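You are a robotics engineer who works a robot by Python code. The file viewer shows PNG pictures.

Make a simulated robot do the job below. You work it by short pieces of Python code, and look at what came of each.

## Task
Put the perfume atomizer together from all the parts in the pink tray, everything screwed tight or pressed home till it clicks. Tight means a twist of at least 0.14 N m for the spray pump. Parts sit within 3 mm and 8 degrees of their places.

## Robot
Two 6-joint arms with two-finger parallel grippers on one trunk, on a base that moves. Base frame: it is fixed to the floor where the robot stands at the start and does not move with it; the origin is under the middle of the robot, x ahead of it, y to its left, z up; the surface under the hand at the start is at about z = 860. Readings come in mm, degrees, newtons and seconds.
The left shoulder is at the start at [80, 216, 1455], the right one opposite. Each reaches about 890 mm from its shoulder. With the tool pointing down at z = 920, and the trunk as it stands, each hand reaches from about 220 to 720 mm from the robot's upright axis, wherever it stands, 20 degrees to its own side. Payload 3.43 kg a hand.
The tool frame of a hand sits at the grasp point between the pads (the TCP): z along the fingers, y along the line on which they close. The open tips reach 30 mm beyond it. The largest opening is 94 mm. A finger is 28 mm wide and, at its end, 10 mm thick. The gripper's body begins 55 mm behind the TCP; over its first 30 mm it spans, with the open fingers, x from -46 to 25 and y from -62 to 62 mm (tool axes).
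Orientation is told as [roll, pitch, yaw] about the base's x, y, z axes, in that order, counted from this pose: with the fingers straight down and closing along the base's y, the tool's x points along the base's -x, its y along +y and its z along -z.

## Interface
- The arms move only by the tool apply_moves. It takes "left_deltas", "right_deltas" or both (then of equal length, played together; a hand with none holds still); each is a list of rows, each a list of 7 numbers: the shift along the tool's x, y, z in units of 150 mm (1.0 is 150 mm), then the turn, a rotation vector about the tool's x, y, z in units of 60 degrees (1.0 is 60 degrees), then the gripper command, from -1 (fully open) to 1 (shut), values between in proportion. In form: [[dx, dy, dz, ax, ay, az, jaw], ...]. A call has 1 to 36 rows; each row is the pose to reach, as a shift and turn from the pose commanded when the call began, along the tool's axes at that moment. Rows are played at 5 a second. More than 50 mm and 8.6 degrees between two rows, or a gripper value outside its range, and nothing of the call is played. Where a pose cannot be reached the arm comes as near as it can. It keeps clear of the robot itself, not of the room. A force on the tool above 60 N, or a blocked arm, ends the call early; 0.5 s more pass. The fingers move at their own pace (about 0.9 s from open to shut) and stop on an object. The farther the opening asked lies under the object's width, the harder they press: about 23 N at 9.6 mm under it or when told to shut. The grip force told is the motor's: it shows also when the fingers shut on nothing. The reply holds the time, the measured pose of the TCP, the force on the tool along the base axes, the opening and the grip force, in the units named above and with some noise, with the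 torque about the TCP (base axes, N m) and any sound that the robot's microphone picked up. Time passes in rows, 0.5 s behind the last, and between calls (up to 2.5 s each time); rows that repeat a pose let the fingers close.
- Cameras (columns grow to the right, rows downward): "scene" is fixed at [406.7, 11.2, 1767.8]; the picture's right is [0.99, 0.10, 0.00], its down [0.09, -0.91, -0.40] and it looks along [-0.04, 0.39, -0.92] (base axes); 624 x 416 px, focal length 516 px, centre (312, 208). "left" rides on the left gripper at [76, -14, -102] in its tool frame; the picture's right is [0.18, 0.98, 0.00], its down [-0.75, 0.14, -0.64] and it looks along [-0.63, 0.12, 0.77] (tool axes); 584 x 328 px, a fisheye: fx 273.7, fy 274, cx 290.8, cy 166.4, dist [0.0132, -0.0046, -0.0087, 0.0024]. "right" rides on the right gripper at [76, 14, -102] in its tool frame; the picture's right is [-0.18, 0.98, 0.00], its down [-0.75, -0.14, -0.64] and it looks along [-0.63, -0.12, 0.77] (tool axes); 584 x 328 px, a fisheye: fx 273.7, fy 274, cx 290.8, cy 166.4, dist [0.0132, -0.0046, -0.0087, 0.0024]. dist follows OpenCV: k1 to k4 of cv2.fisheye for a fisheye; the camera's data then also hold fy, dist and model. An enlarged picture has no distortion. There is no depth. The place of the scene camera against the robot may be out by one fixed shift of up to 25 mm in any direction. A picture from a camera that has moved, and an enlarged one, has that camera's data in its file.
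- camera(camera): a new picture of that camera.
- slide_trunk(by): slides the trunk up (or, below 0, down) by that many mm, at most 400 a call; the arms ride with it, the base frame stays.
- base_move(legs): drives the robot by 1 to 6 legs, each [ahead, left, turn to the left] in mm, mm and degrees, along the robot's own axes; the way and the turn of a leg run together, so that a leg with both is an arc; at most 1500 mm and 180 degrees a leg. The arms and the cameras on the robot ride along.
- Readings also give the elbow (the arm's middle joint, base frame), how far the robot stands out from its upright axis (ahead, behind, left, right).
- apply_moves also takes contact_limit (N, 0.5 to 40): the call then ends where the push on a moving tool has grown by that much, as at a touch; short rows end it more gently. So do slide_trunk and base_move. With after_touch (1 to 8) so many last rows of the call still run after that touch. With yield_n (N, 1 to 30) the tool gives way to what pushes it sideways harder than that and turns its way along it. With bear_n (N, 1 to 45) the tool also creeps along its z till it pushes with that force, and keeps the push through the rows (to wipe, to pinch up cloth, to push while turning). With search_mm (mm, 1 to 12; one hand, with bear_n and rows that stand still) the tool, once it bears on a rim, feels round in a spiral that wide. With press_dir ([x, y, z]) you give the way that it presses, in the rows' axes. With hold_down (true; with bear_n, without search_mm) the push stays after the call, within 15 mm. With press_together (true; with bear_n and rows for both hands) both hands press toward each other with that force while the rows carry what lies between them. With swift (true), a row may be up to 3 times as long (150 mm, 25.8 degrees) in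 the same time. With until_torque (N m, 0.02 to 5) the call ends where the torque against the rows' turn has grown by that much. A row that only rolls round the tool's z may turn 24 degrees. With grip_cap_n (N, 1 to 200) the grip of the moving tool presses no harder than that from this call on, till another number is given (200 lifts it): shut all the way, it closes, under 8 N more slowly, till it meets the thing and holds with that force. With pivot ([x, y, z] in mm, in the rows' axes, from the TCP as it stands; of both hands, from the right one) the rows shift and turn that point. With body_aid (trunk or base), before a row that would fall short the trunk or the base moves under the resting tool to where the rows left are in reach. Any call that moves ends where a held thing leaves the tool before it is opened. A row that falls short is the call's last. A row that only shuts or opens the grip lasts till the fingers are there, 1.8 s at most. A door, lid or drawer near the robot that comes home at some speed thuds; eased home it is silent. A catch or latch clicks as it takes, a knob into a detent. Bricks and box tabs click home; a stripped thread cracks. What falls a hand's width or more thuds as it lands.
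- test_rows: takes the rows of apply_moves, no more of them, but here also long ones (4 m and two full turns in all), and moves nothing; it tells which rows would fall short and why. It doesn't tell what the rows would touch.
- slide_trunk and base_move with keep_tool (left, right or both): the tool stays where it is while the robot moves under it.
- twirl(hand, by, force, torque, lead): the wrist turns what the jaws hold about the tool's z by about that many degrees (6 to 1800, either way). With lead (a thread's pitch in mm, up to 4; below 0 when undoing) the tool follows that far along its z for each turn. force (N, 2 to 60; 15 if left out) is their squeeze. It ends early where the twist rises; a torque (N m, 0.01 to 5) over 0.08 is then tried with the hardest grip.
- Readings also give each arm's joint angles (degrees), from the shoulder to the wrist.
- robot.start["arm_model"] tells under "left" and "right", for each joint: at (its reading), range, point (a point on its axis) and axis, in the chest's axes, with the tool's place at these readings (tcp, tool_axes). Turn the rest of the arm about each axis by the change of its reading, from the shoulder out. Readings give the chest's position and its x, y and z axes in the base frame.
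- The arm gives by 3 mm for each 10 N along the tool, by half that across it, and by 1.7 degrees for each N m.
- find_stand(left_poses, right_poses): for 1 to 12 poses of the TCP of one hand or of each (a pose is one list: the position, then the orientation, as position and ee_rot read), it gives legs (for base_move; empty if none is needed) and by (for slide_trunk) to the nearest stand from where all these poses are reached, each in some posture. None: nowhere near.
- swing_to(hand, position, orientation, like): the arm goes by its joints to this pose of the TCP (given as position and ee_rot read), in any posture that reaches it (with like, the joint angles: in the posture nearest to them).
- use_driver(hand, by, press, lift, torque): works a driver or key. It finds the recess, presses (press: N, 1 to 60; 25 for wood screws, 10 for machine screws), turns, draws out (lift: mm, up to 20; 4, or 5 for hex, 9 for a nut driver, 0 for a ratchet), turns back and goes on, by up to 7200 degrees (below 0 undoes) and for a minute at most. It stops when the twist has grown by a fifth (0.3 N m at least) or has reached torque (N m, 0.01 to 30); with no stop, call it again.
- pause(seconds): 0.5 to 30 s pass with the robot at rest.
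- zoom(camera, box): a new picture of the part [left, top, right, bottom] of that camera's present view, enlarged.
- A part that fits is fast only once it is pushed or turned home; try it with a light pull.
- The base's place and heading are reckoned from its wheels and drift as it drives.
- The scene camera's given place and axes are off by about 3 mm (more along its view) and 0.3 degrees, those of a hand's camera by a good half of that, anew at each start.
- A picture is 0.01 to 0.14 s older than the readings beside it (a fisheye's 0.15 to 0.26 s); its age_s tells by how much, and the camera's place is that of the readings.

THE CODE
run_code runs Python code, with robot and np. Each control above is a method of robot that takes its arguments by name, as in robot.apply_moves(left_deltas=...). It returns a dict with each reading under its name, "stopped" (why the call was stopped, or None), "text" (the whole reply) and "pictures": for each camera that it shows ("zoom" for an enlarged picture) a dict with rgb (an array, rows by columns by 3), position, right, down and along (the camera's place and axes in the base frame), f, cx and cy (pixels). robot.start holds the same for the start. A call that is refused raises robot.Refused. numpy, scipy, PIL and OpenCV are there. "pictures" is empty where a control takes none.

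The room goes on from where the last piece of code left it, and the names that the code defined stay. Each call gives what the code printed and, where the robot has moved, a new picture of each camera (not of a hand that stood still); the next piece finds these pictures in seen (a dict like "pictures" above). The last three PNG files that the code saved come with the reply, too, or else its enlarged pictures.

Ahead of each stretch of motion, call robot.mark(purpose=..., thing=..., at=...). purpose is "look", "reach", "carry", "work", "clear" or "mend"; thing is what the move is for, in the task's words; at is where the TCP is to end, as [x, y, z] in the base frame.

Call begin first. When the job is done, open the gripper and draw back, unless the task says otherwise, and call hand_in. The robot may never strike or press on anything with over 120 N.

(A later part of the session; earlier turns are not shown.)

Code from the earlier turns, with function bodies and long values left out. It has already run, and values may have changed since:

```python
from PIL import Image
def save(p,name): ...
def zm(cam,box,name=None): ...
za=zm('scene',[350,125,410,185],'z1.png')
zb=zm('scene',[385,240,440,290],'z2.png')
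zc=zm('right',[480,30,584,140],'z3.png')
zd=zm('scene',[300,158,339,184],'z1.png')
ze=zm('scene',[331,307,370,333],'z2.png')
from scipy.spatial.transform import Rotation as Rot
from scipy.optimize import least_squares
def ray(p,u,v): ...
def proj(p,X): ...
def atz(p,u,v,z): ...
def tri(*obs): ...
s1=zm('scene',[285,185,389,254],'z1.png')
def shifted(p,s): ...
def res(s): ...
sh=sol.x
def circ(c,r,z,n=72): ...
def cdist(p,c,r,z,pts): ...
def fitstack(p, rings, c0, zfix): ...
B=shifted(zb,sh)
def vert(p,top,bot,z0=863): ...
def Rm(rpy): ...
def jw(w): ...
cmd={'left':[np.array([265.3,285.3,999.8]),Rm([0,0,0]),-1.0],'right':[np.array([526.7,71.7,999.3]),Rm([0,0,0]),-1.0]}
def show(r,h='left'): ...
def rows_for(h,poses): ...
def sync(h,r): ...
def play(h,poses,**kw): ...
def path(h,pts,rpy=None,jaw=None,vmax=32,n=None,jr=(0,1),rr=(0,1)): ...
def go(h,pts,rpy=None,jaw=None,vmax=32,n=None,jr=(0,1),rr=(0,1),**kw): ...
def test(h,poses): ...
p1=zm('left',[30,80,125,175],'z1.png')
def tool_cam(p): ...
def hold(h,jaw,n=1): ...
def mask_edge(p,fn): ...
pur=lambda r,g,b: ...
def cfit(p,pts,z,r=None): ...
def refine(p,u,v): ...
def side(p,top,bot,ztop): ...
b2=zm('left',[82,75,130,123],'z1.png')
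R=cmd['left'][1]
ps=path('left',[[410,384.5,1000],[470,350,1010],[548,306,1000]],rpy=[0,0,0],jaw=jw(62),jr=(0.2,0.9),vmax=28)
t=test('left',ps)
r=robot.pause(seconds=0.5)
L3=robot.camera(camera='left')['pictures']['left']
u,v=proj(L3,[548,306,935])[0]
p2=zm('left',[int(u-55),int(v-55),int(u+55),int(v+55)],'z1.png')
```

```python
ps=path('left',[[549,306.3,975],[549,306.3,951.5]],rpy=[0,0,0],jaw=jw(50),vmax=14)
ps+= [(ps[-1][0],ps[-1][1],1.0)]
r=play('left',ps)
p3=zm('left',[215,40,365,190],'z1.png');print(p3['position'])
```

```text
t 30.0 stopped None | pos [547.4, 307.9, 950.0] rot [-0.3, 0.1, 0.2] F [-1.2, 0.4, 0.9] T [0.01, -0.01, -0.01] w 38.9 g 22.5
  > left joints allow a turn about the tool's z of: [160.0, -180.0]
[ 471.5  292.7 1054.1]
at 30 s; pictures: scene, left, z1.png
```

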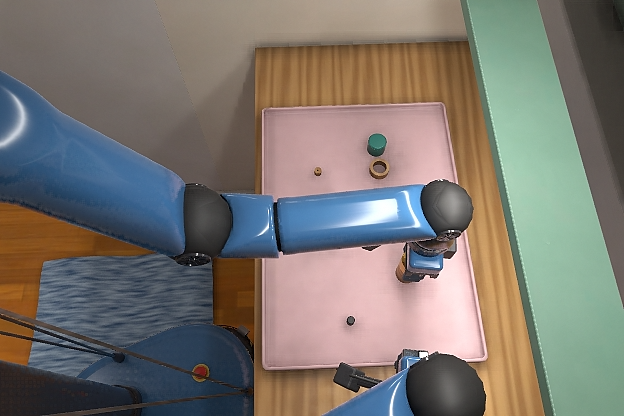

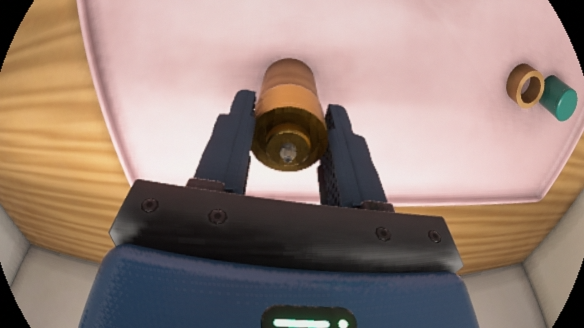

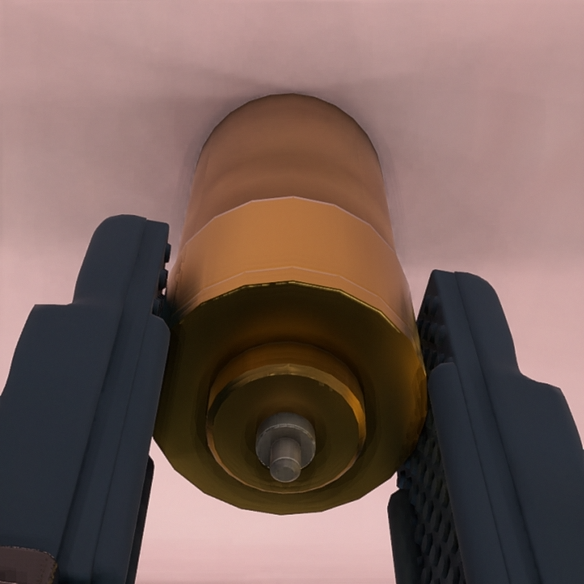

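```python
T3=tool_cam(p3)
top=[(292,281),(245,285),(337,289),(200,305),(380,313),(155,440),(172,468),(200,492),(240,508),(282,515),(322,511),(362,497),(393,476)]
for z in (8,9,10,11):
    c=cfit(T3,top,z); 
    print(z,c,'stem',[atz(T3,285,470,zz)[:2] for zz in (z-14,)],'bot',cfit(T3,[(293,196),(250,200),(335,204),(212,221),(372,229)],z+26.3,c[0][2]))
robot.mark(purpose='carry',thing='spray pump onto the bottle',at=[406.5,386.5,964])
ps=path('left',[[549,306.3,1040]],vmax=24)
r=play('left',ps)
r=robot.pause(seconds=0.5); show(r)
p4=zm('left',[215,20,365,170],'z1.png');print(p4['position'])
p5=zm('right',[450,0,560,110],'z2.png')
s9=zm('scene',[380,225,460,295],'z3.png')
```

```text
8 (array([ 0.43, -1.1 , 19.5 ]), np.float64(0.10807192356029335)) stem [array([ 0.79, -1.16])] bot (array([ 0.43, -1.04, 19.5 ]), np.float64(0.19497731877283464))
9 (array([-0.26, -0.98, 19.67]), np.float64(0.10905439559265927)) stem [array([ 0.  , -1.02])] bot (array([-0.16, -0.94, 19.67]), np.float64(0.1995917630813337))
10 (array([-0.94, -0.86, 19.85]), np.float64(0.1100368676250252)) stem [array([-0.78, -0.89])] bot (array([-0.75, -0.84, 19.85]), np.float64(0.20420340964985306))
11 (array([-1.63, -0.75, 20.03]), np.float64(0.11101933965739177)) stem [array([-1.57, -0.75])] bot (array([-1.34, -0.74, 20.03]), np.float64(0.2088118700197212))
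t 31.6 stopped None | pos [547.0, 307.1, 1038.5] rot [-0.3, 0.1, 0.3] F [0.4, -0.2, -0.2] T [-0.02, 0.0, 0.02] w 38.9 g 22.6
  > left joints allow a turn about the tool's z of: [160.0, -180.0]
t 32.1 stopped None | pos [547.2, 307.1, 1038.3] rot [-0.3, 0.1, 0.3] F [1.1, 0.1, 0.3] T [-0.01, 0.01, 0.01] w 38.9 g 21.9
[ 471.9  294.8 1141.3]
at 32 s; pictures: scene, left, z1.png, z2.png, z3.png
```

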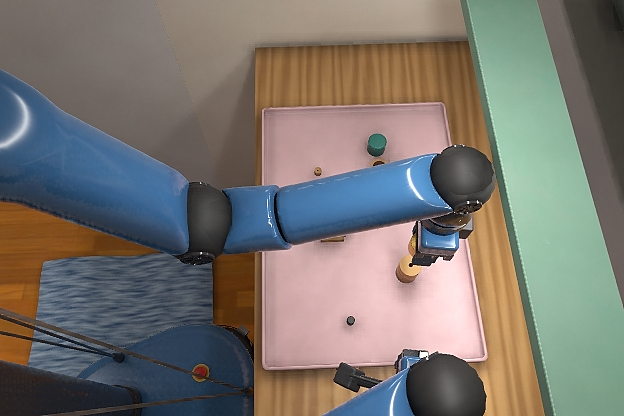

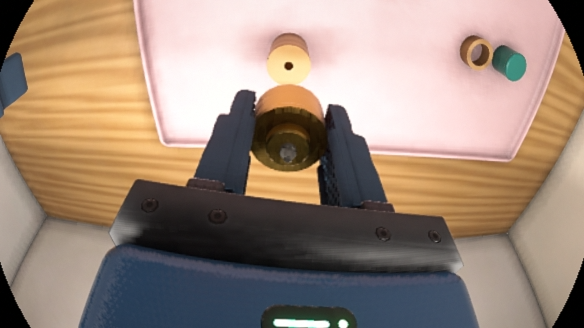

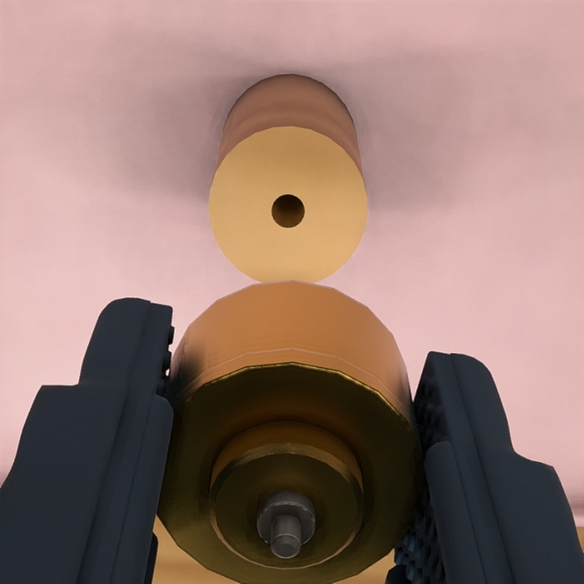

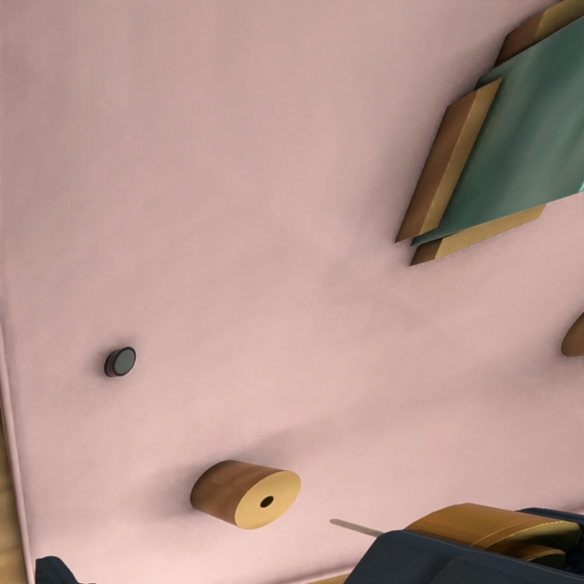

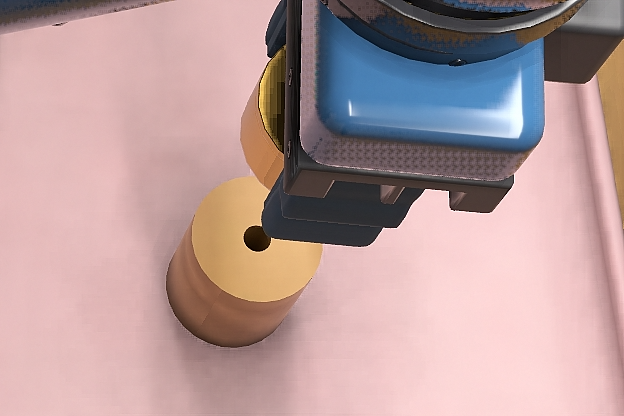

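```python
def online(p,u,v,c):
    o,d=ray(p,u,v); t=((np.array(c)-o[:2])@d[:2])/(d[:2]@d[:2]); return o+t*d
print('stand top',online(p5,266,501,[548,306]),tri((p5,266,501),(p4,288,211)))
print('tube end',online(p5,331,521,[548,306]),'upper',online(p5,378,534,[548,306]))
fitstack(p4,[([(208,208),(367,208),(288,126),(232,152),(345,153),(235,268)],'s','top'),([(288,74),(240,93),(338,95)],'s','floor'),([(271,211),(305,211),(288,194),(288,228)],'h','top')],[548,306],{'floor':864})
for z in (1036,1038,1040,1042): print(z,test('left',[(np.array([406.5,386.5,z]),Rm([0,0,0]),1)]))
p6=zm('right',[495,50,555,110],'z2.png')
```

```text
stand top [547.92 306.03 922.09] (array([547.11, 306.18, 921.74]), [0.9, 0.9])
tube end [548.12 305.95 967.  ] upper [547.71 306.13 990.81]
[548.37 306.46] {'h': np.float64(8.0), 's': np.float64(37.6)} {'top': np.float64(915.8), 'floor': 864} rms 0.21
1036 every row is in reach
1038 every row is in reach
1040 every row is in reach
1042 every row is in reach
at 32 s; pictures: scene, z2.png
```

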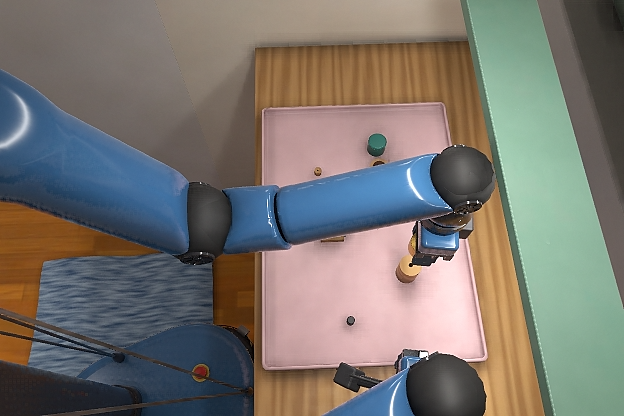

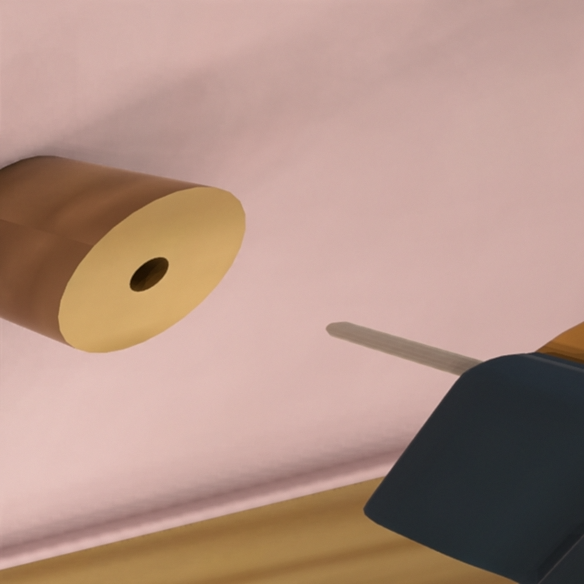

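```python
ps=path('left',[[407.3,386.3,1036]],vmax=30)
t=test('left',ps); print(t)
if t.startswith('every'):
    r=play('left',ps)
    r=robot.pause(seconds=0.5); show(r)
    p7=zm('left',[235,30,345,140],'z1.png');print(p7['position'])
    s10=zm('scene',[305,180,365,235],'z2.png')
    p8=zm('right',[500,0,584,84],'z3.png')
```

```text
every row is in reach
t 34.2 stopped None | pos [405.9, 387.9, 1034.1] rot [-0.3, 0.0, 0.3] F [0.0, 0.5, -0.4] T [-0.01, -0.09, 0.0] w 38.9 g 22.8
  > left joints allow a turn about the tool's z of: [140.0, -200.0]
t 34.7 stopped None | pos [406.0, 387.9, 1033.9] rot [-0.4, -0.1, 0.2] F [-0.3, -1.5, -0.2] T [0.01, 0.0, 0.01] w 38.9 g 24.1
[ 330.   374.2 1138.2]
at 35 s; pictures: scene, left, z1.png, z2.png, z3.png
```

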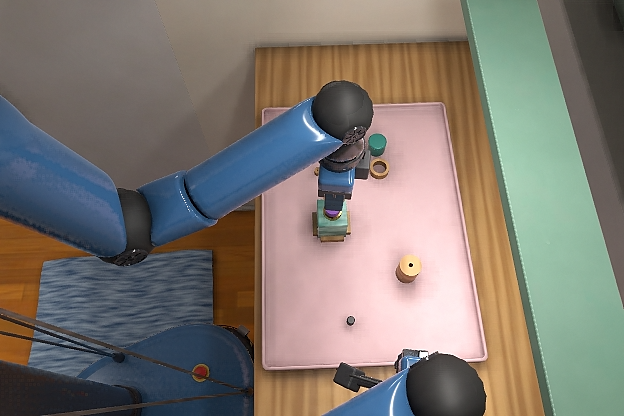

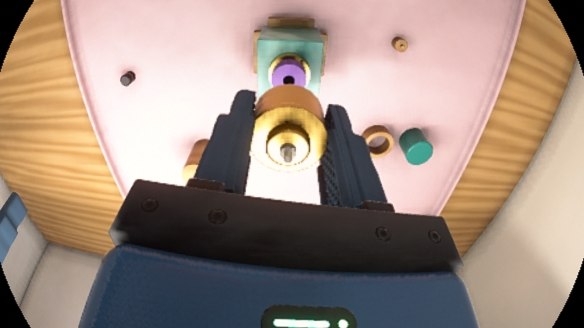

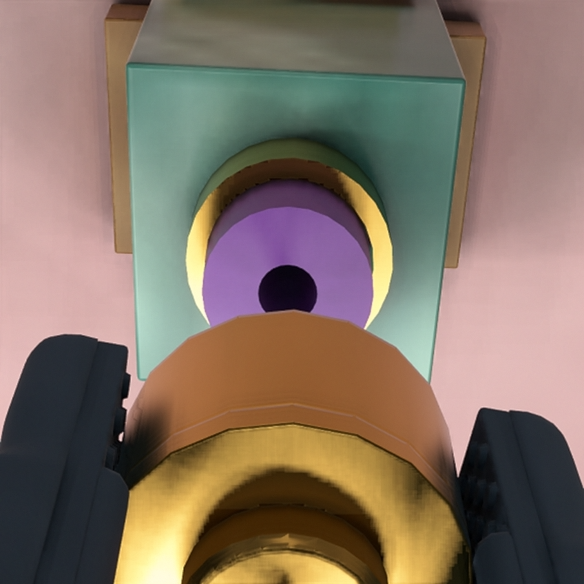

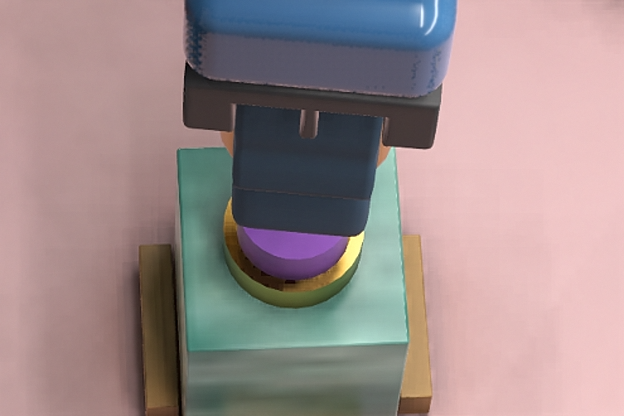

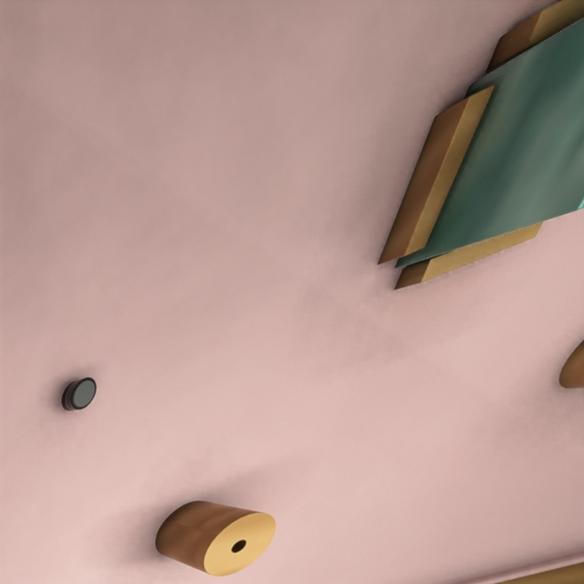

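```python
nk=[(187,258),(193,220),(213,190),(245,167),(290,158),(335,168),(366,192),(386,222),(393,262),(389,288),(192,290)]
for z in (935,937): print('neck',z,cfit(p7,nk,z))
print('hole',cfit(p7,[(258,292),(317,292),(288,265),(266,273),(309,273)],947.5))
bot=[(294,310),(242,314),(344,320),(192,340),(392,350)]
for z in (998,1000,1002): print('collar bottom',z,cfit(p7,bot,z,19.75))
for z in (1024,1026,1028): print('collar top',z,cfit(p7,[(292,423),(232,428),(350,432),(176,453),(406,462)],z,19.75))
S10=shifted(s10,sh)
print('scene neck',atz(S10,223,232,936),atz(S10,364,240,936))
for z in (1002,1008,1014): print('scene collar',z,atz(S10,220,136,z),atz(S10,390,150,z))
```

```text
neck 935 (array([406.36, 386.42,  16.43]), np.float64(0.08332161639730183))
neck 937 (array([405.61, 386.3 ,  16.27]), np.float64(0.08250152174772041))
hole (array([406.13, 386.18,   4.5 ]), np.float64(0.04886973515792375))
collar bottom 998 (array([407.37, 386.78,  19.75]), np.float64(0.2185403363720148))
collar bottom 1000 (array([406.58, 386.64,  19.75]), np.float64(0.23935016902420078))
collar bottom 1002 (array([405.78, 386.5 ,  19.75]), np.float64(0.2595855685755883))
collar top 1024 (array([407.72, 387.16,  19.75]), np.float64(0.09156589739692396))
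collar top 1026 (array([406.74, 386.99,  19.75]), np.float64(0.11511375509005325))
collar top 1028 (array([405.75, 386.81,  19.75]), np.float64(0.13928742964349902))
scene neck [390.93 381.18 936.  ] [423.03 382.52 936.  ]
scene collar 1002 [ 389.56  374.99 1002.  ] [ 425.59  375.45 1002.  ]
scene collar 1008 [ 389.7   372.25 1008.  ] [ 425.45  372.72 1008.  ]
scene collar 1014 [ 389.84  369.52 1014.  ] [ 425.31  369.98 1014.  ]
at 35 s; pictures: none, as the robot has not moved
```

```python
ps=path('left',[[406.8,386.0,1030],[406.8,386.0,961]],n=18)
r=play('left',ps,contact_limit=4)
r2=robot.pause(seconds=0.5); show(r2)
p9=zm('left',[215,30,365,180],'z1.png');print(p9['position'])
```

```text
t 38.8 stopped stopped in row 16 (left hand): the force on the tool changed by as much as was asked; the commanded pose now lies on the row's line, as far along as the tool got | pos [405.4, 384.8, 965.4] rot [-0.4, -0.2, 0.2] F [0.0, -0.7, 1.2] T [-0.02, 0.02, -0.03] w 38.9 g 22.8
  > left joints allow a turn about the tool's z of: [140.0, -200.0]
  > stopped in row 16 (left hand): the force on the tool changed by as much as was asked; the commanded pose now lies on the row's line, as far along as the tool got
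t 39.3 stopped None | pos [405.4, 384.9, 965.4] rot [-0.4, -0.1, 0.2] F [-0.3, 0.3, 0.5] T [-0.01, -0.01, -0.02] w 38.9 g 22.9
[ 329.8  373.5 1069.4]
at 39 s; pictures: scene, left, z1.png
```

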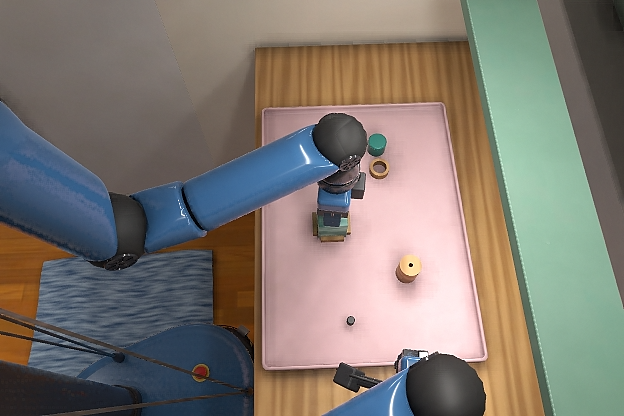

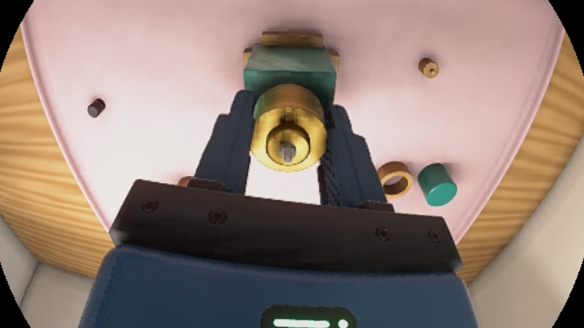

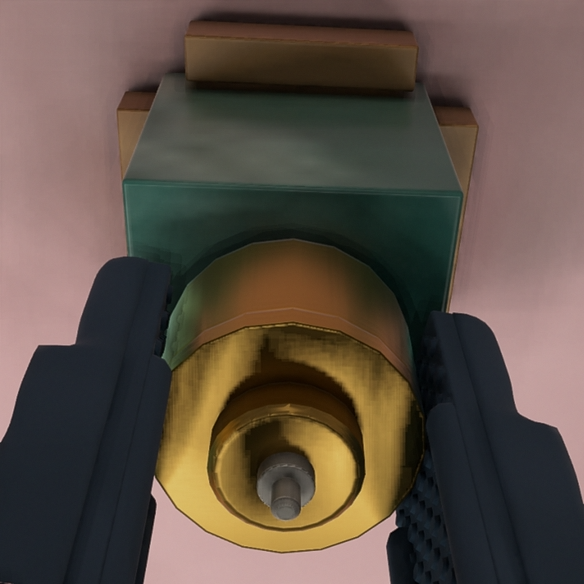

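```python
cmd['left'][0]=np.array([405.4,384.9,965.4])
robot.mark(purpose='work',thing='screw the spray pump tight',at=[405.6,385.5,961])
def roll(h,degs,jaw=1.0,dz=None):
    p,R,_=cmd[h]
    return [(p+np.array([0,0,0 if dz is None else dz*a/degs[-1]]),R@Rot.from_rotvec([0,0,a],degrees=True).as_matrix(),jaw) for a in degs]
degs=[0,3,10,21,35,50,65,80,95,109,121,130,134,134]
r=play('left',roll('left',degs),bear_n=4,until_torque=0.15)
print(r['text'])
r2=robot.pause(seconds=0.5); show(r2)
p10=zm('left',[215,30,365,180],'z1.png');print(p10['position'])
s11=zm('scene',[300,185,370,245],'z2.png')
```

```text
t 42.3 stopped None | pos [405.3, 385.9, 965.6] rot [0.0, -0.1, -134.0] F [-0.6, -0.8, 4.1] T [-0.05, 0.22, 0.0] w 38.9 g 22.6
  > left joints allow a turn about the tool's z of: [10.0, -330.0]
time: 42.3
left_position: [405.3, 385.9, 965.6]
left_ee_rot: [0.0, -0.1, -134.0]
left_contact_force: [-0.6, -0.8, 4.1]
left_wrist_torque: [-0.05, 0.22, 0.0]
left_width: 38.9
left_grip_force: 22.6
left_joint angles: [27.7, 1.9, 0.0, 99.2, 0.1, -101.2, -161.7]
left_elbow: [125.6, 238.5, 1147.5]
right_position: [526.3, 71.2, 1051.2]
right_ee_rot: [0.0, 0.1, 0.0]
right_contact_force: [0.8, -0.2, 0.3]
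right_wrist_torque: [-0.01, -0.03, 0.03]
right_width: 94.4
right_grip_force: 0.0
right_joint angles: [-32.8, 30.2, 0.0, 74.6, 0.0, -104.8, 32.8]
right_elbow: [263.0, -102.6, 1211.2]
left joints allow a turn about the tool's z of: [10.0, -330.0]
trunk travel left (down, up): [-837.0, 3.0]
robot x, y, heading: [1.7, 3.2, -0.1]
stands out: [579.0, 332.0, 478.0, 313.0]
chest position: [0.8, -0.3, 1506.1]
chest axes: [[1.0, 0.0, 0.0], [0.0, 1.0, 0.0002], [0.0, -0.0002, 1.0]]
t 42.8 stopped None | pos [405.3, 385.9, 965.6] rot [-0.1, -0.1, -134.0] F [-1.0, -0.6, 3.5] T [-0.01, 0.22, -0.01] w 38.9 g 22.3
[ 448.8  451.6 1066.8]
at 43 s; pictures: scene, left, z1.png, z2.png
```

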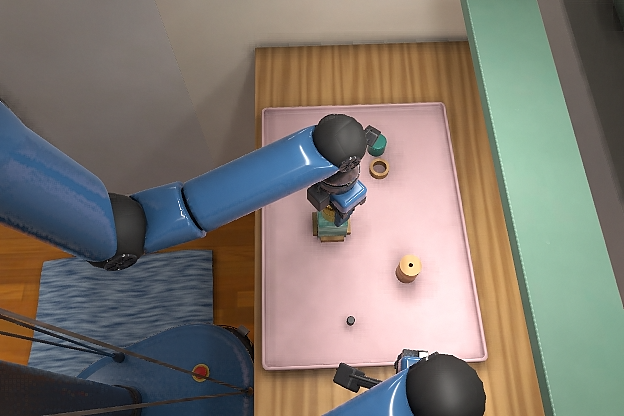

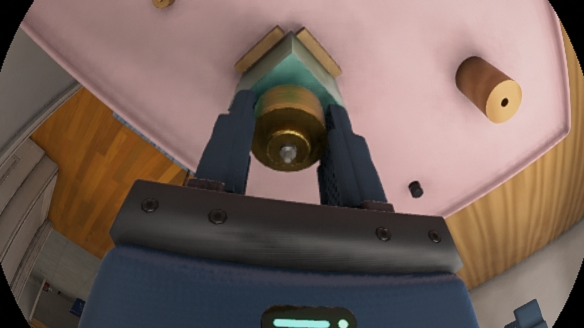

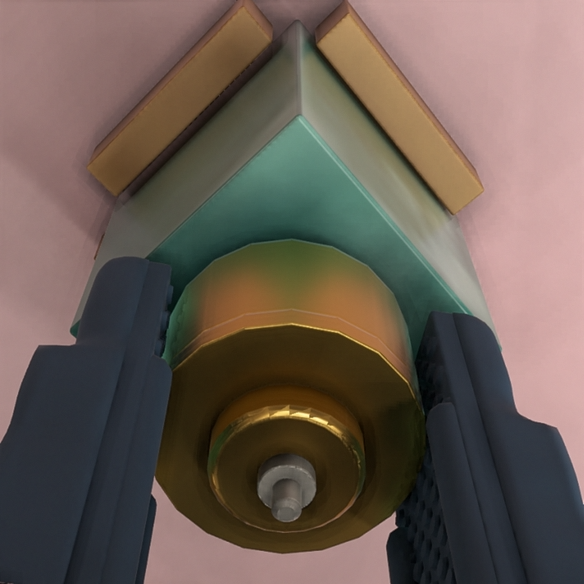

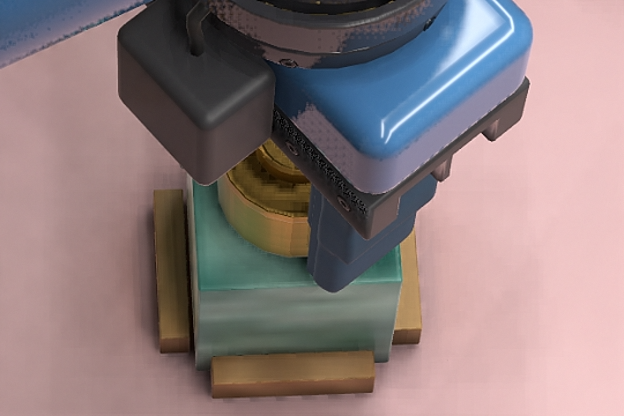

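```python
r=robot.twirl(hand='left',by=540,force=15,torque=0.2,lead=2.0); show(r); print(r['text'])
r2=robot.pause(seconds=0.5); show(r2)
p11=zm('left',[215,30,365,180],'z1.png');print(p11['position'])
s12=zm('scene',[300,185,370,245],'z2.png')
```

```text
t 89.0 stopped None | pos [407.2, 386.5, 960.1] rot [-0.5, -0.1, 45.9] F [0.7, 0.3, 0.3] T [-0.01, 0.01, -0.02] w 60.0 g 0.0
  > fingers rolled: 540.0
  > strokes: 5
time: 89.0
left_position: [407.2, 386.5, 960.1]
left_ee_rot: [-0.5, -0.1, 45.9]
left_contact_force: [0.7, 0.3, 0.3]
left_mean force: [0.06, -0.06, 0.42]
left_wrist_torque: [-0.01, 0.01, -0.02]
left_width: 60.0
left_grip_force: 0.0
left_joint angles: [27.9, 1.8, 0.0, 98.6, 0.4, -100.2, 18.1]
left_elbow: [120.6, 238.2, 1146.2]
right_position: [526.6, 71.5, 1051.0]
right_ee_rot: [0.0, 0.1, 0.0]
right_contact_force: [-0.2, 0.1, -0.1]
right_mean force: [0.02, 0.03, -0.1]
right_wrist_torque: [0.02, 0.01, 0.01]
right_width: 94.4
right_grip_force: 0.2
right_joint angles: [-32.8, 30.2, 0.0, 74.6, 0.0, -104.8, 32.8]
right_elbow: [263.0, -102.6, 1211.2]
trunk travel left (down, up): [-837.0, 3.0]
robot x, y, heading: [1.7, 3.2, -0.1]
stands out: [579.0, 332.0, 440.0, 312.0]
chest position: [1.2, 0.1, 1506.1]
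chest axes: [[1.0, 0.0, -0.0003], [0.0, 1.0, -0.0001], [0.0003, 0.0001, 1.0]]
fingers rolled: 540.0
strokes: 5
t 89.5 stopped None | pos [407.2, 386.4, 960.1] rot [-0.5, -0.1, 45.9] F [0.3, 0.0, 0.1] T [-0.01, -0.02, 0.0] w 60.0 g 0.0
[ 361.5  324.  1063.2]
at 90 s; pictures: scene, left, z1.png, z2.png
```

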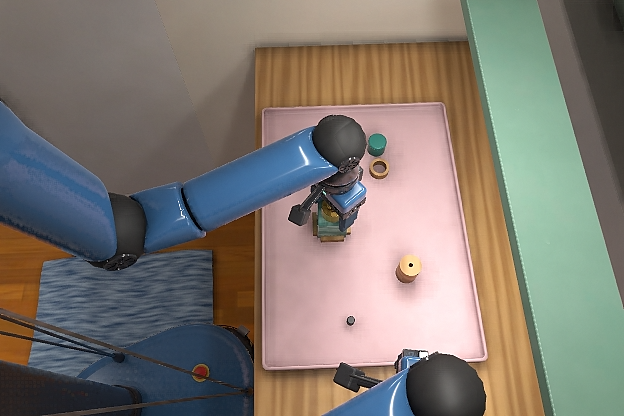

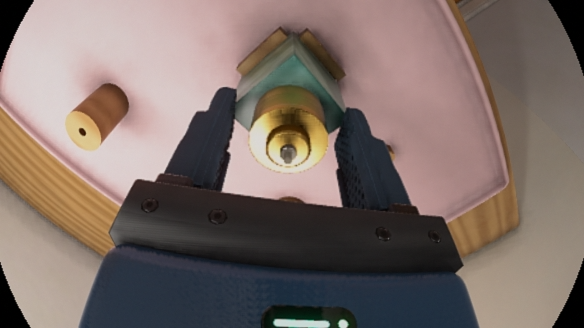

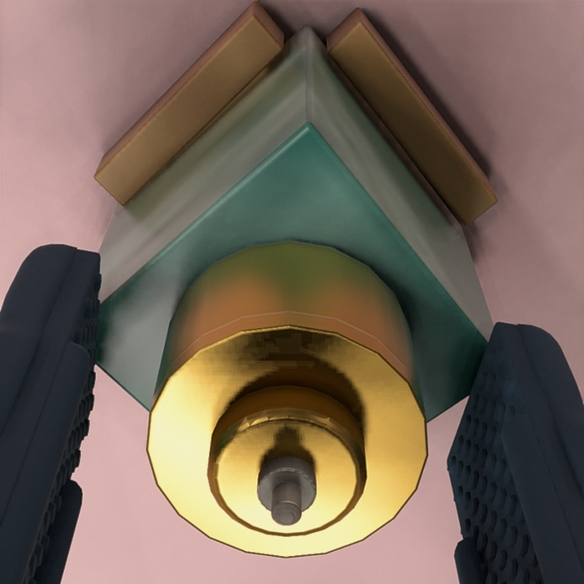

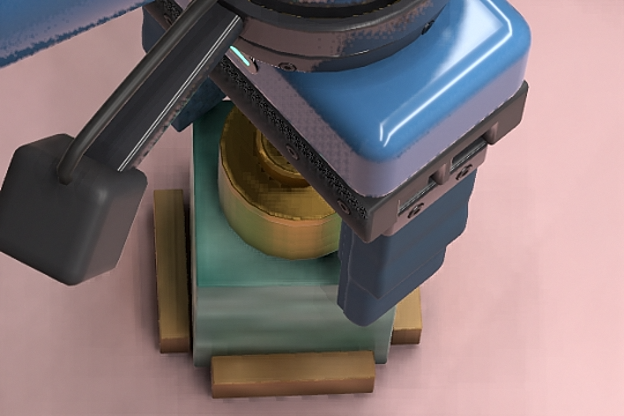

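```python
s13=zm('scene',[312,208,354,236],'z2.png')
# scene camera re-fitted to the hand camera's measures
ref=[((s1,201,249),None)]
pts=[((s1,285,151.5),[406.3,386.3,936.2]),((za,336,189),[489.7,508.8,937.4]),((zb,332,150),[548.8,305.8,956.5]),((zd,288,180),[371.6,493.7,877]),((ze,319,210),[456.5,208,877])]
sol=least_squares(lambda s:np.concatenate([(proj(shifted(a[0],s),X)[0]-a[1:])/a[0]['f']*900 for a,X in pts]),sh); sh2=sol.x; print(sh2,sol.fun)
def zfront(p,u,v,c,r):
    o,d=ray(p,u,v); a=d[:2]@d[:2]; b=2*(o[:2]-c)@d[:2]; cc=(o[:2]-c)@(o[:2]-c)-r*r
    t=(-b-np.sqrt(b*b-4*a*cc))/(2*a); return (o+t*d)[2]
cb=np.array([406.3,386.3])
print('neck base',zfront(shifted(s1,sh2),285,215,cb,16.4),'neck top',zfront(shifted(s1,sh2),285,203,cb,16.4))
print('collar bottom s11',zfront(shifted(s11,sh2),287,257,cb,19.75),'s12',zfront(shifted(s12,sh2),287,259,cb,19.75))
def up(p,box,k=4):
    im=Image.fromarray(np.asarray(p['rgb']).astype(np.uint8)).crop(box); return im.resize((im.width*k,im.height*k),Image.LANCZOS)
a=up(s11,(190,170,350,300));b=up(s12,(190,170,350,300)); W=Image.new('RGB',(1280,520));W.paste(a,(0,0));W.paste(b,(640,0));W.save('z1.png')
for p,cn,bt in ((p10,(301,116),(294,239)),(p11,(309,123),(294,241))):
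    T=tool_cam(p); print([ (z,np.hypot(*(atz(T,*cn,z)[:2]-[-0.5,-1])).round(1)) for z in (34,36,38,40,42)])
```

```text
[ 0.9  16.79  0.58] [-0.31 -0.98 -0.18  0.71 -0.22 -0.72  0.49  0.11  0.27  0.95]
neck base 924.6147641758018 neck top 933.9639779671483
collar bottom s11 926.2263927116315 s12 924.8697757288584
[(34, np.float64(37.9)), (36, np.float64(37.3)), (38, np.float64(36.7)), (40, np.float64(36.1)), (42, np.float64(35.6))]
[(34, np.float64(37.1)), (36, np.float64(36.5)), (38, np.float64(35.9)), (40, np.float64(35.3)), (42, np.float64(34.7))]
at 90 s; pictures: z2.png, z1.png
```

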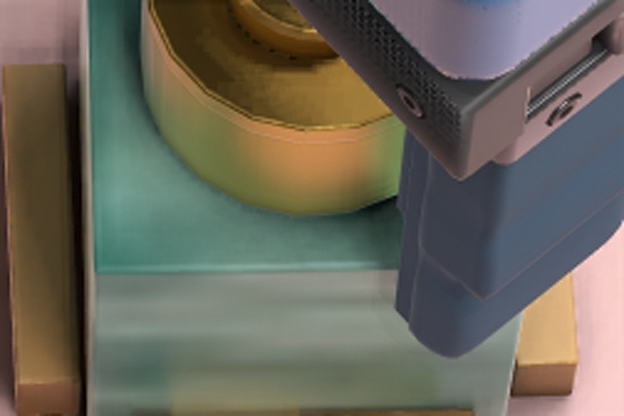

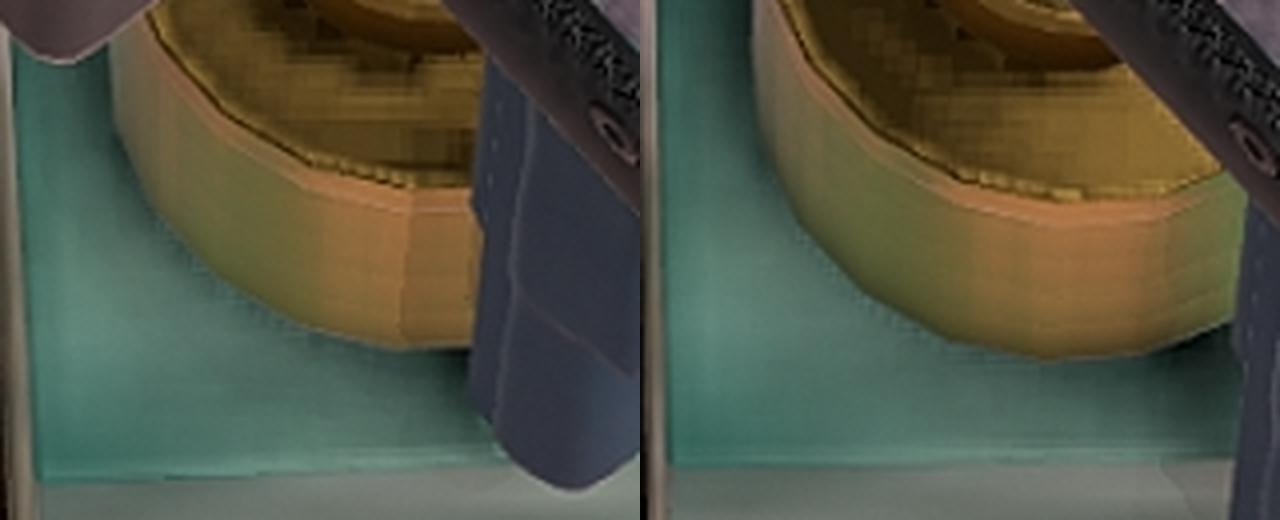

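```python
r=robot.twirl(hand='left',by=630,force=15,torque=0.2,lead=1.9); show(r); print(r['text'])
r2=robot.pause(seconds=0.5); show(r2)
p12=zm('left',[215,30,365,180],'z1.png');print(p12['position'])
s14=zm('scene',[300,185,370,245],'z2.png')
```

```text
t 115.5 stopped the twist at the wrist rose to the torque asked for | pos [405.1, 386.6, 959.4] rot [-0.5, -0.2, 49.2] F [-0.1, 0.0, -0.3] T [0.01, -0.02, 0.02] w 59.1 g 0.1
  > fingers rolled: 231.0
  > strokes: 4
  > stopped: the twist at the wrist rose to the torque asked for
time: 115.5
left_position: [405.1, 386.6, 959.4]
left_ee_rot: [-0.5, -0.2, 49.2]
left_contact_force: [-0.1, 0.0, -0.3]
left_mean force: [-0.18, -0.3, 0.0]
left_wrist_torque: [0.01, -0.02, 0.02]
left_width: 59.1
left_grip_force: 0.1
left_joint angles: [28.1, 1.6, 0.0, 98.8, 0.4, -99.8, 21.2]
left_elbow: [123.9, 240.2, 1145.3]
right_position: [526.5, 71.4, 1051.0]
right_ee_rot: [0.0, 0.1, 0.0]
right_contact_force: [0.0, 0.2, 0.3]
right_mean force: [0.12, -0.04, -0.15]
right_wrist_torque: [0.03, 0.0, -0.03]
right_width: 94.4
right_grip_force: 0.1
right_joint angles: [-32.8, 30.2, 0.0, 74.6, 0.0, -104.8, 32.8]
right_elbow: [263.0, -102.6, 1211.2]
trunk travel left (down, up): [-837.0, 3.0]
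robot x, y, heading: [1.7, 3.2, -0.1]
stands out: [579.0, 332.0, 439.0, 312.0]
chest position: [1.1, 0.0, 1506.1]
chest axes: [[1.0, 0.0, -0.0002], [0.0, 1.0, -0.0001], [0.0002, 0.0001, 1.0]]
fingers rolled: 231.0
strokes: 4
stopped: the twist at the wrist rose to the torque asked for
t 116.0 stopped None | pos [405.0, 386.6, 959.4] rot [-0.5, -0.2, 49.2] F [-0.4, 0.5, 0.1] T [-0.04, -0.02, 0.03] w 59.1 g 0.1
[ 364.8  320.6 1063. ]
at 116 s; pictures: scene, left, z1.png, z2.png
```

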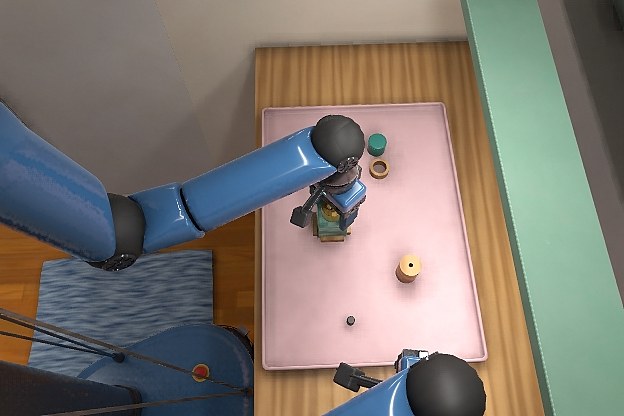

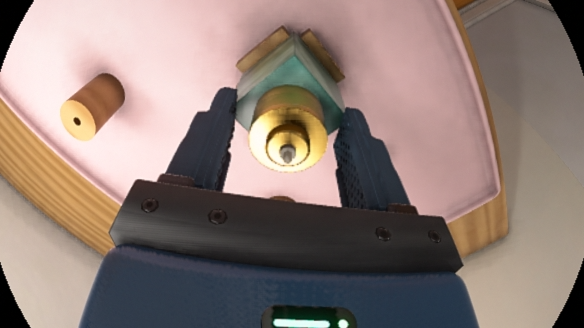

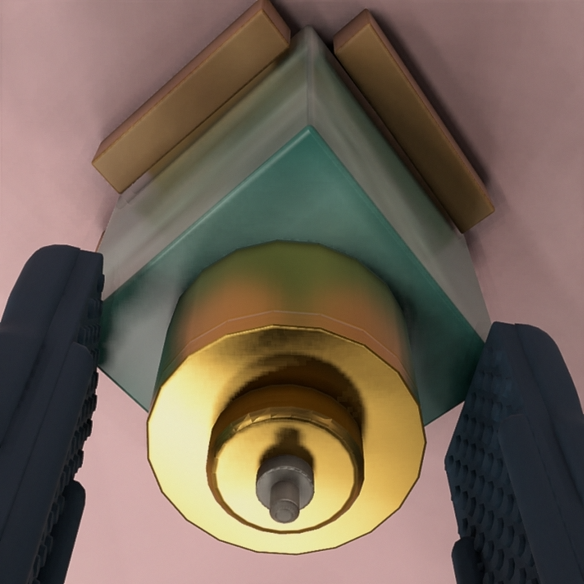

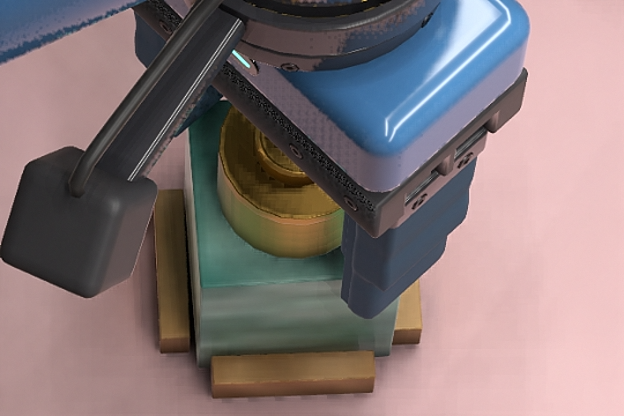

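```python
sync('left',r2); cmd['left'][2]=jw(59.1)
robot.mark(purpose='reach',thing='spray button',at=[456.5,208,899.5])
ps=path('left',[[405.2,386.4,985],[409,374,1008],[435,290,995],[455,215,948],[456.5,208,932]],rpy=[0,0,0],jaw=jw(34),jr=(0.45,0.95),rr=(0.15,0.95),vmax=30)
t=test('left',ps); print(t,len(ps))
if t.startswith('every'):
    r=play('left',ps)
    r=robot.pause(seconds=0.5); show(r)
    L4=robot.camera(camera='left')['pictures']['left']
    u,v=proj(L4,[456.5,208,872])[0]
    b3=zm('left',[int(u-28),int(v-28),int(u+28),int(v+28)],'z1.png');print(b3['position'])
    s15=zm('scene',[305,180,365,245],'z2.png')
```

```text
every row is in reach 13
t 119.6 stopped None | pos [457.8, 209.2, 932.1] rot [-0.1, -0.1, 0.1] F [0.3, -0.2, -0.1] T [-0.01, 0.01, 0.01] w 33.9 g 0.0
  > left joints allow a turn about the tool's z of: [170.0, -170.0]
t 120.1 stopped None | pos [457.8, 209.2, 932.3] rot [-0.1, -0.1, 0.1] F [0.5, -0.2, 0.6] T [0.03, 0.0, 0.01] w 33.9 g 0.0
[ 382.  196. 1036.]
at 120 s; pictures: scene, left, z1.png, z2.png
```

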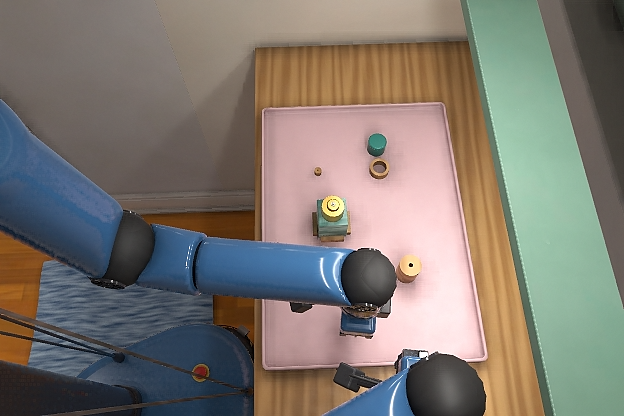

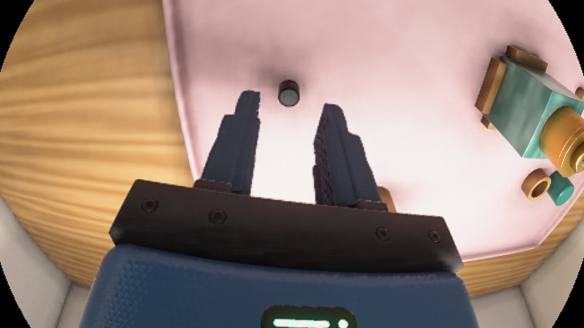

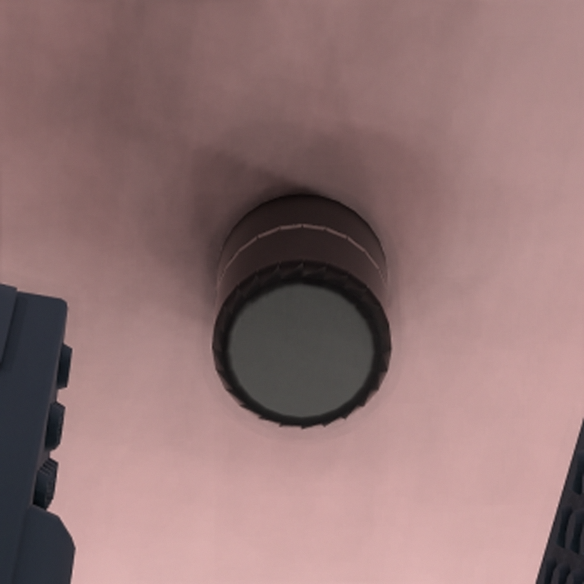

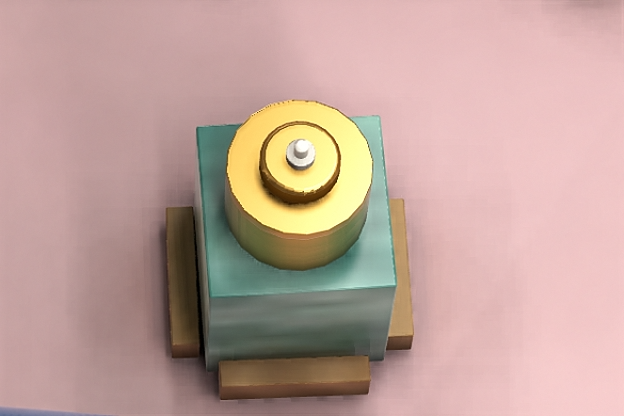

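```python
for fl in (862,864,866):
    fitstack(b3,[([(212,345),(392,345),(303,261),(301,429),(240,285),(365,287),(238,403),(364,404)],'b','top'),([(305,194),(250,212),(358,213),(224,245),(382,248)],'b','floor')],[455,210],{'floor':fl})
print(tri((b3,301,349),(b2,306,324)),tri((b3,301,349),(shifted(ze,sh2),319,210)),tri((b3,301,349),(zc,199,329)))
w1=zm('left',[500,70,584,190],'z1.png')
print('stem in scene',[atz(shifted(s15,sh2),301,146,z) for z in (966,968,970)])
s16=zm('scene',[318,192,350,222],'z2.png')
```

```text
[458.06 208.92] {'b': np.float64(14.2)} {'top': np.float64(875.3), 'floor': 862} rms 0.04
[457.19 208.77] {'b': np.float64(14.0)} {'top': np.float64(877.1), 'floor': 864} rms 0.04
[456.31 208.63] {'b': np.float64(13.9)} {'top': np.float64(879.0), 'floor': 866} rms 0.04
(array([455.63, 208.46, 880.29]), [0.2, 0.2]) (array([456.05, 208.44, 879.8 ]), [0.1, 0.1]) (array([453.73, 208.92, 887.57]), [1.5, 1.5])
stem in scene [array([406.86, 386.01, 966.  ]), array([406.87, 385.12, 968.  ]), array([406.87, 384.23, 970.  ])]
at 120 s; pictures: z1.png, z2.png
```

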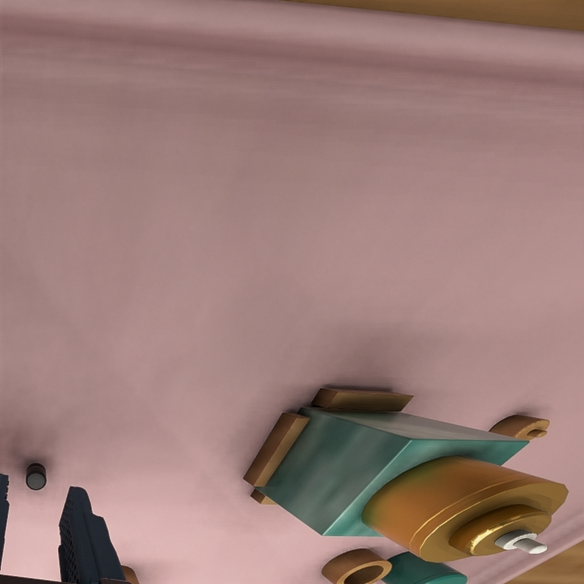

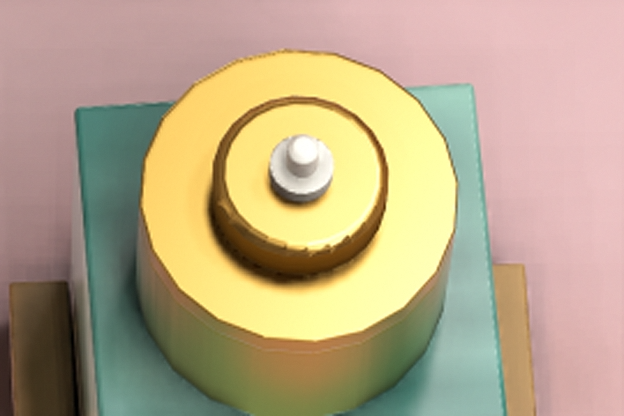

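```python
ps=path('left',[[455.0,207.7,915],[455.0,207.7,900]],jaw=jw(26),n=7)
r=play('left',ps,contact_limit=4)
r=play('left',hold('left',1.0,1))
b4=zm('left',[250,70,330,150],'z1.png');print(b4['position'])
```

```text
t 121.9 stopped None | pos [458.0, 208.8, 901.7] rot [-0.1, 0.0, 0.1] F [-0.2, -0.2, -0.4] T [0.0, -0.01, -0.01] w 26.4 g 0.0
  > left joints allow a turn about the tool's z of: [170.0, -170.0]
t 122.4 stopped None | pos [456.1, 208.6, 901.7] rot [-0.1, 0.0, 0.1] F [0.1, 0.5, 0.0] T [0.0, 0.0, 0.0] w 12.8 g 22.6
  > left joints allow a turn about the tool's z of: [170.0, -170.0]
[ 381.   194.7 1004. ]
at 122 s; pictures: scene, left, z1.png
```

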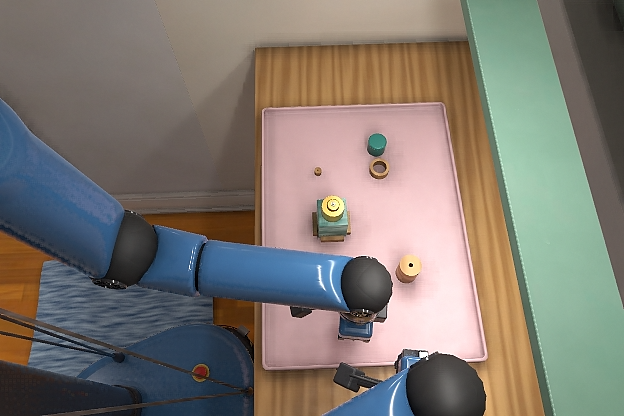

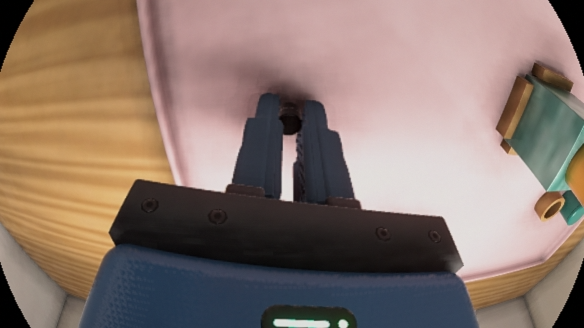

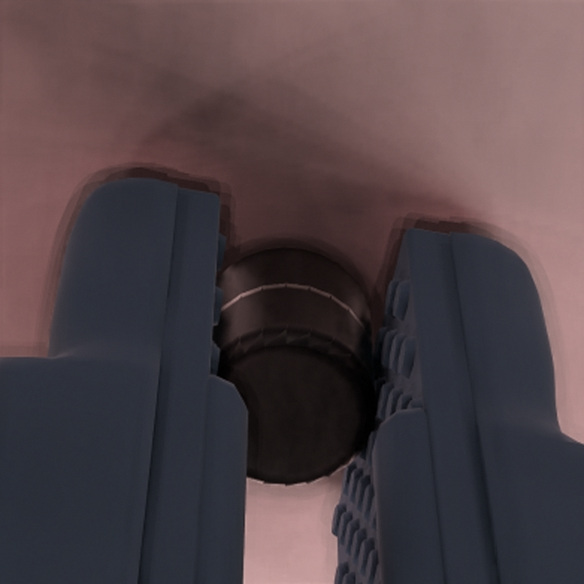

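```python
robot.mark(purpose='carry',thing='spray button onto the pump stem',at=[406.7,386.5,999])
ps=path('left',[[455,208.5,925],[447,240,985],[425,325,1020],[405.8,385.6,1019]],vmax=32)
t=test('left',ps); print(t,len(ps))
if t.startswith('every'):
    r=play('left',ps)
    r=robot.pause(seconds=0.5); show(r)
    b5=zm('left',[250,62,330,142],'z1.png');print(b5['position'])
    s17=zm('scene',[312,185,356,229],'z2.png')
```

```text
every row is in reach 12
t 125.3 stopped None | pos [406.7, 387.5, 1019.3] rot [-0.1, 0.0, 0.1] F [-0.3, 0.5, 0.7] T [-0.01, -0.01, 0.01] w 12.8 g 22.8
  > left joints allow a turn about the tool's z of: [140.0, -200.0]
t 125.8 stopped None | pos [407.7, 388.6, 1019.4] rot [-0.1, 0.0, 0.1] F [0.0, -0.5, -0.7] T [0.02, 0.0, 0.01] w 12.8 g 22.8
[ 330.3  373.2 1122.6]
at 126 s; pictures: scene, left, z1.png, z2.png
```

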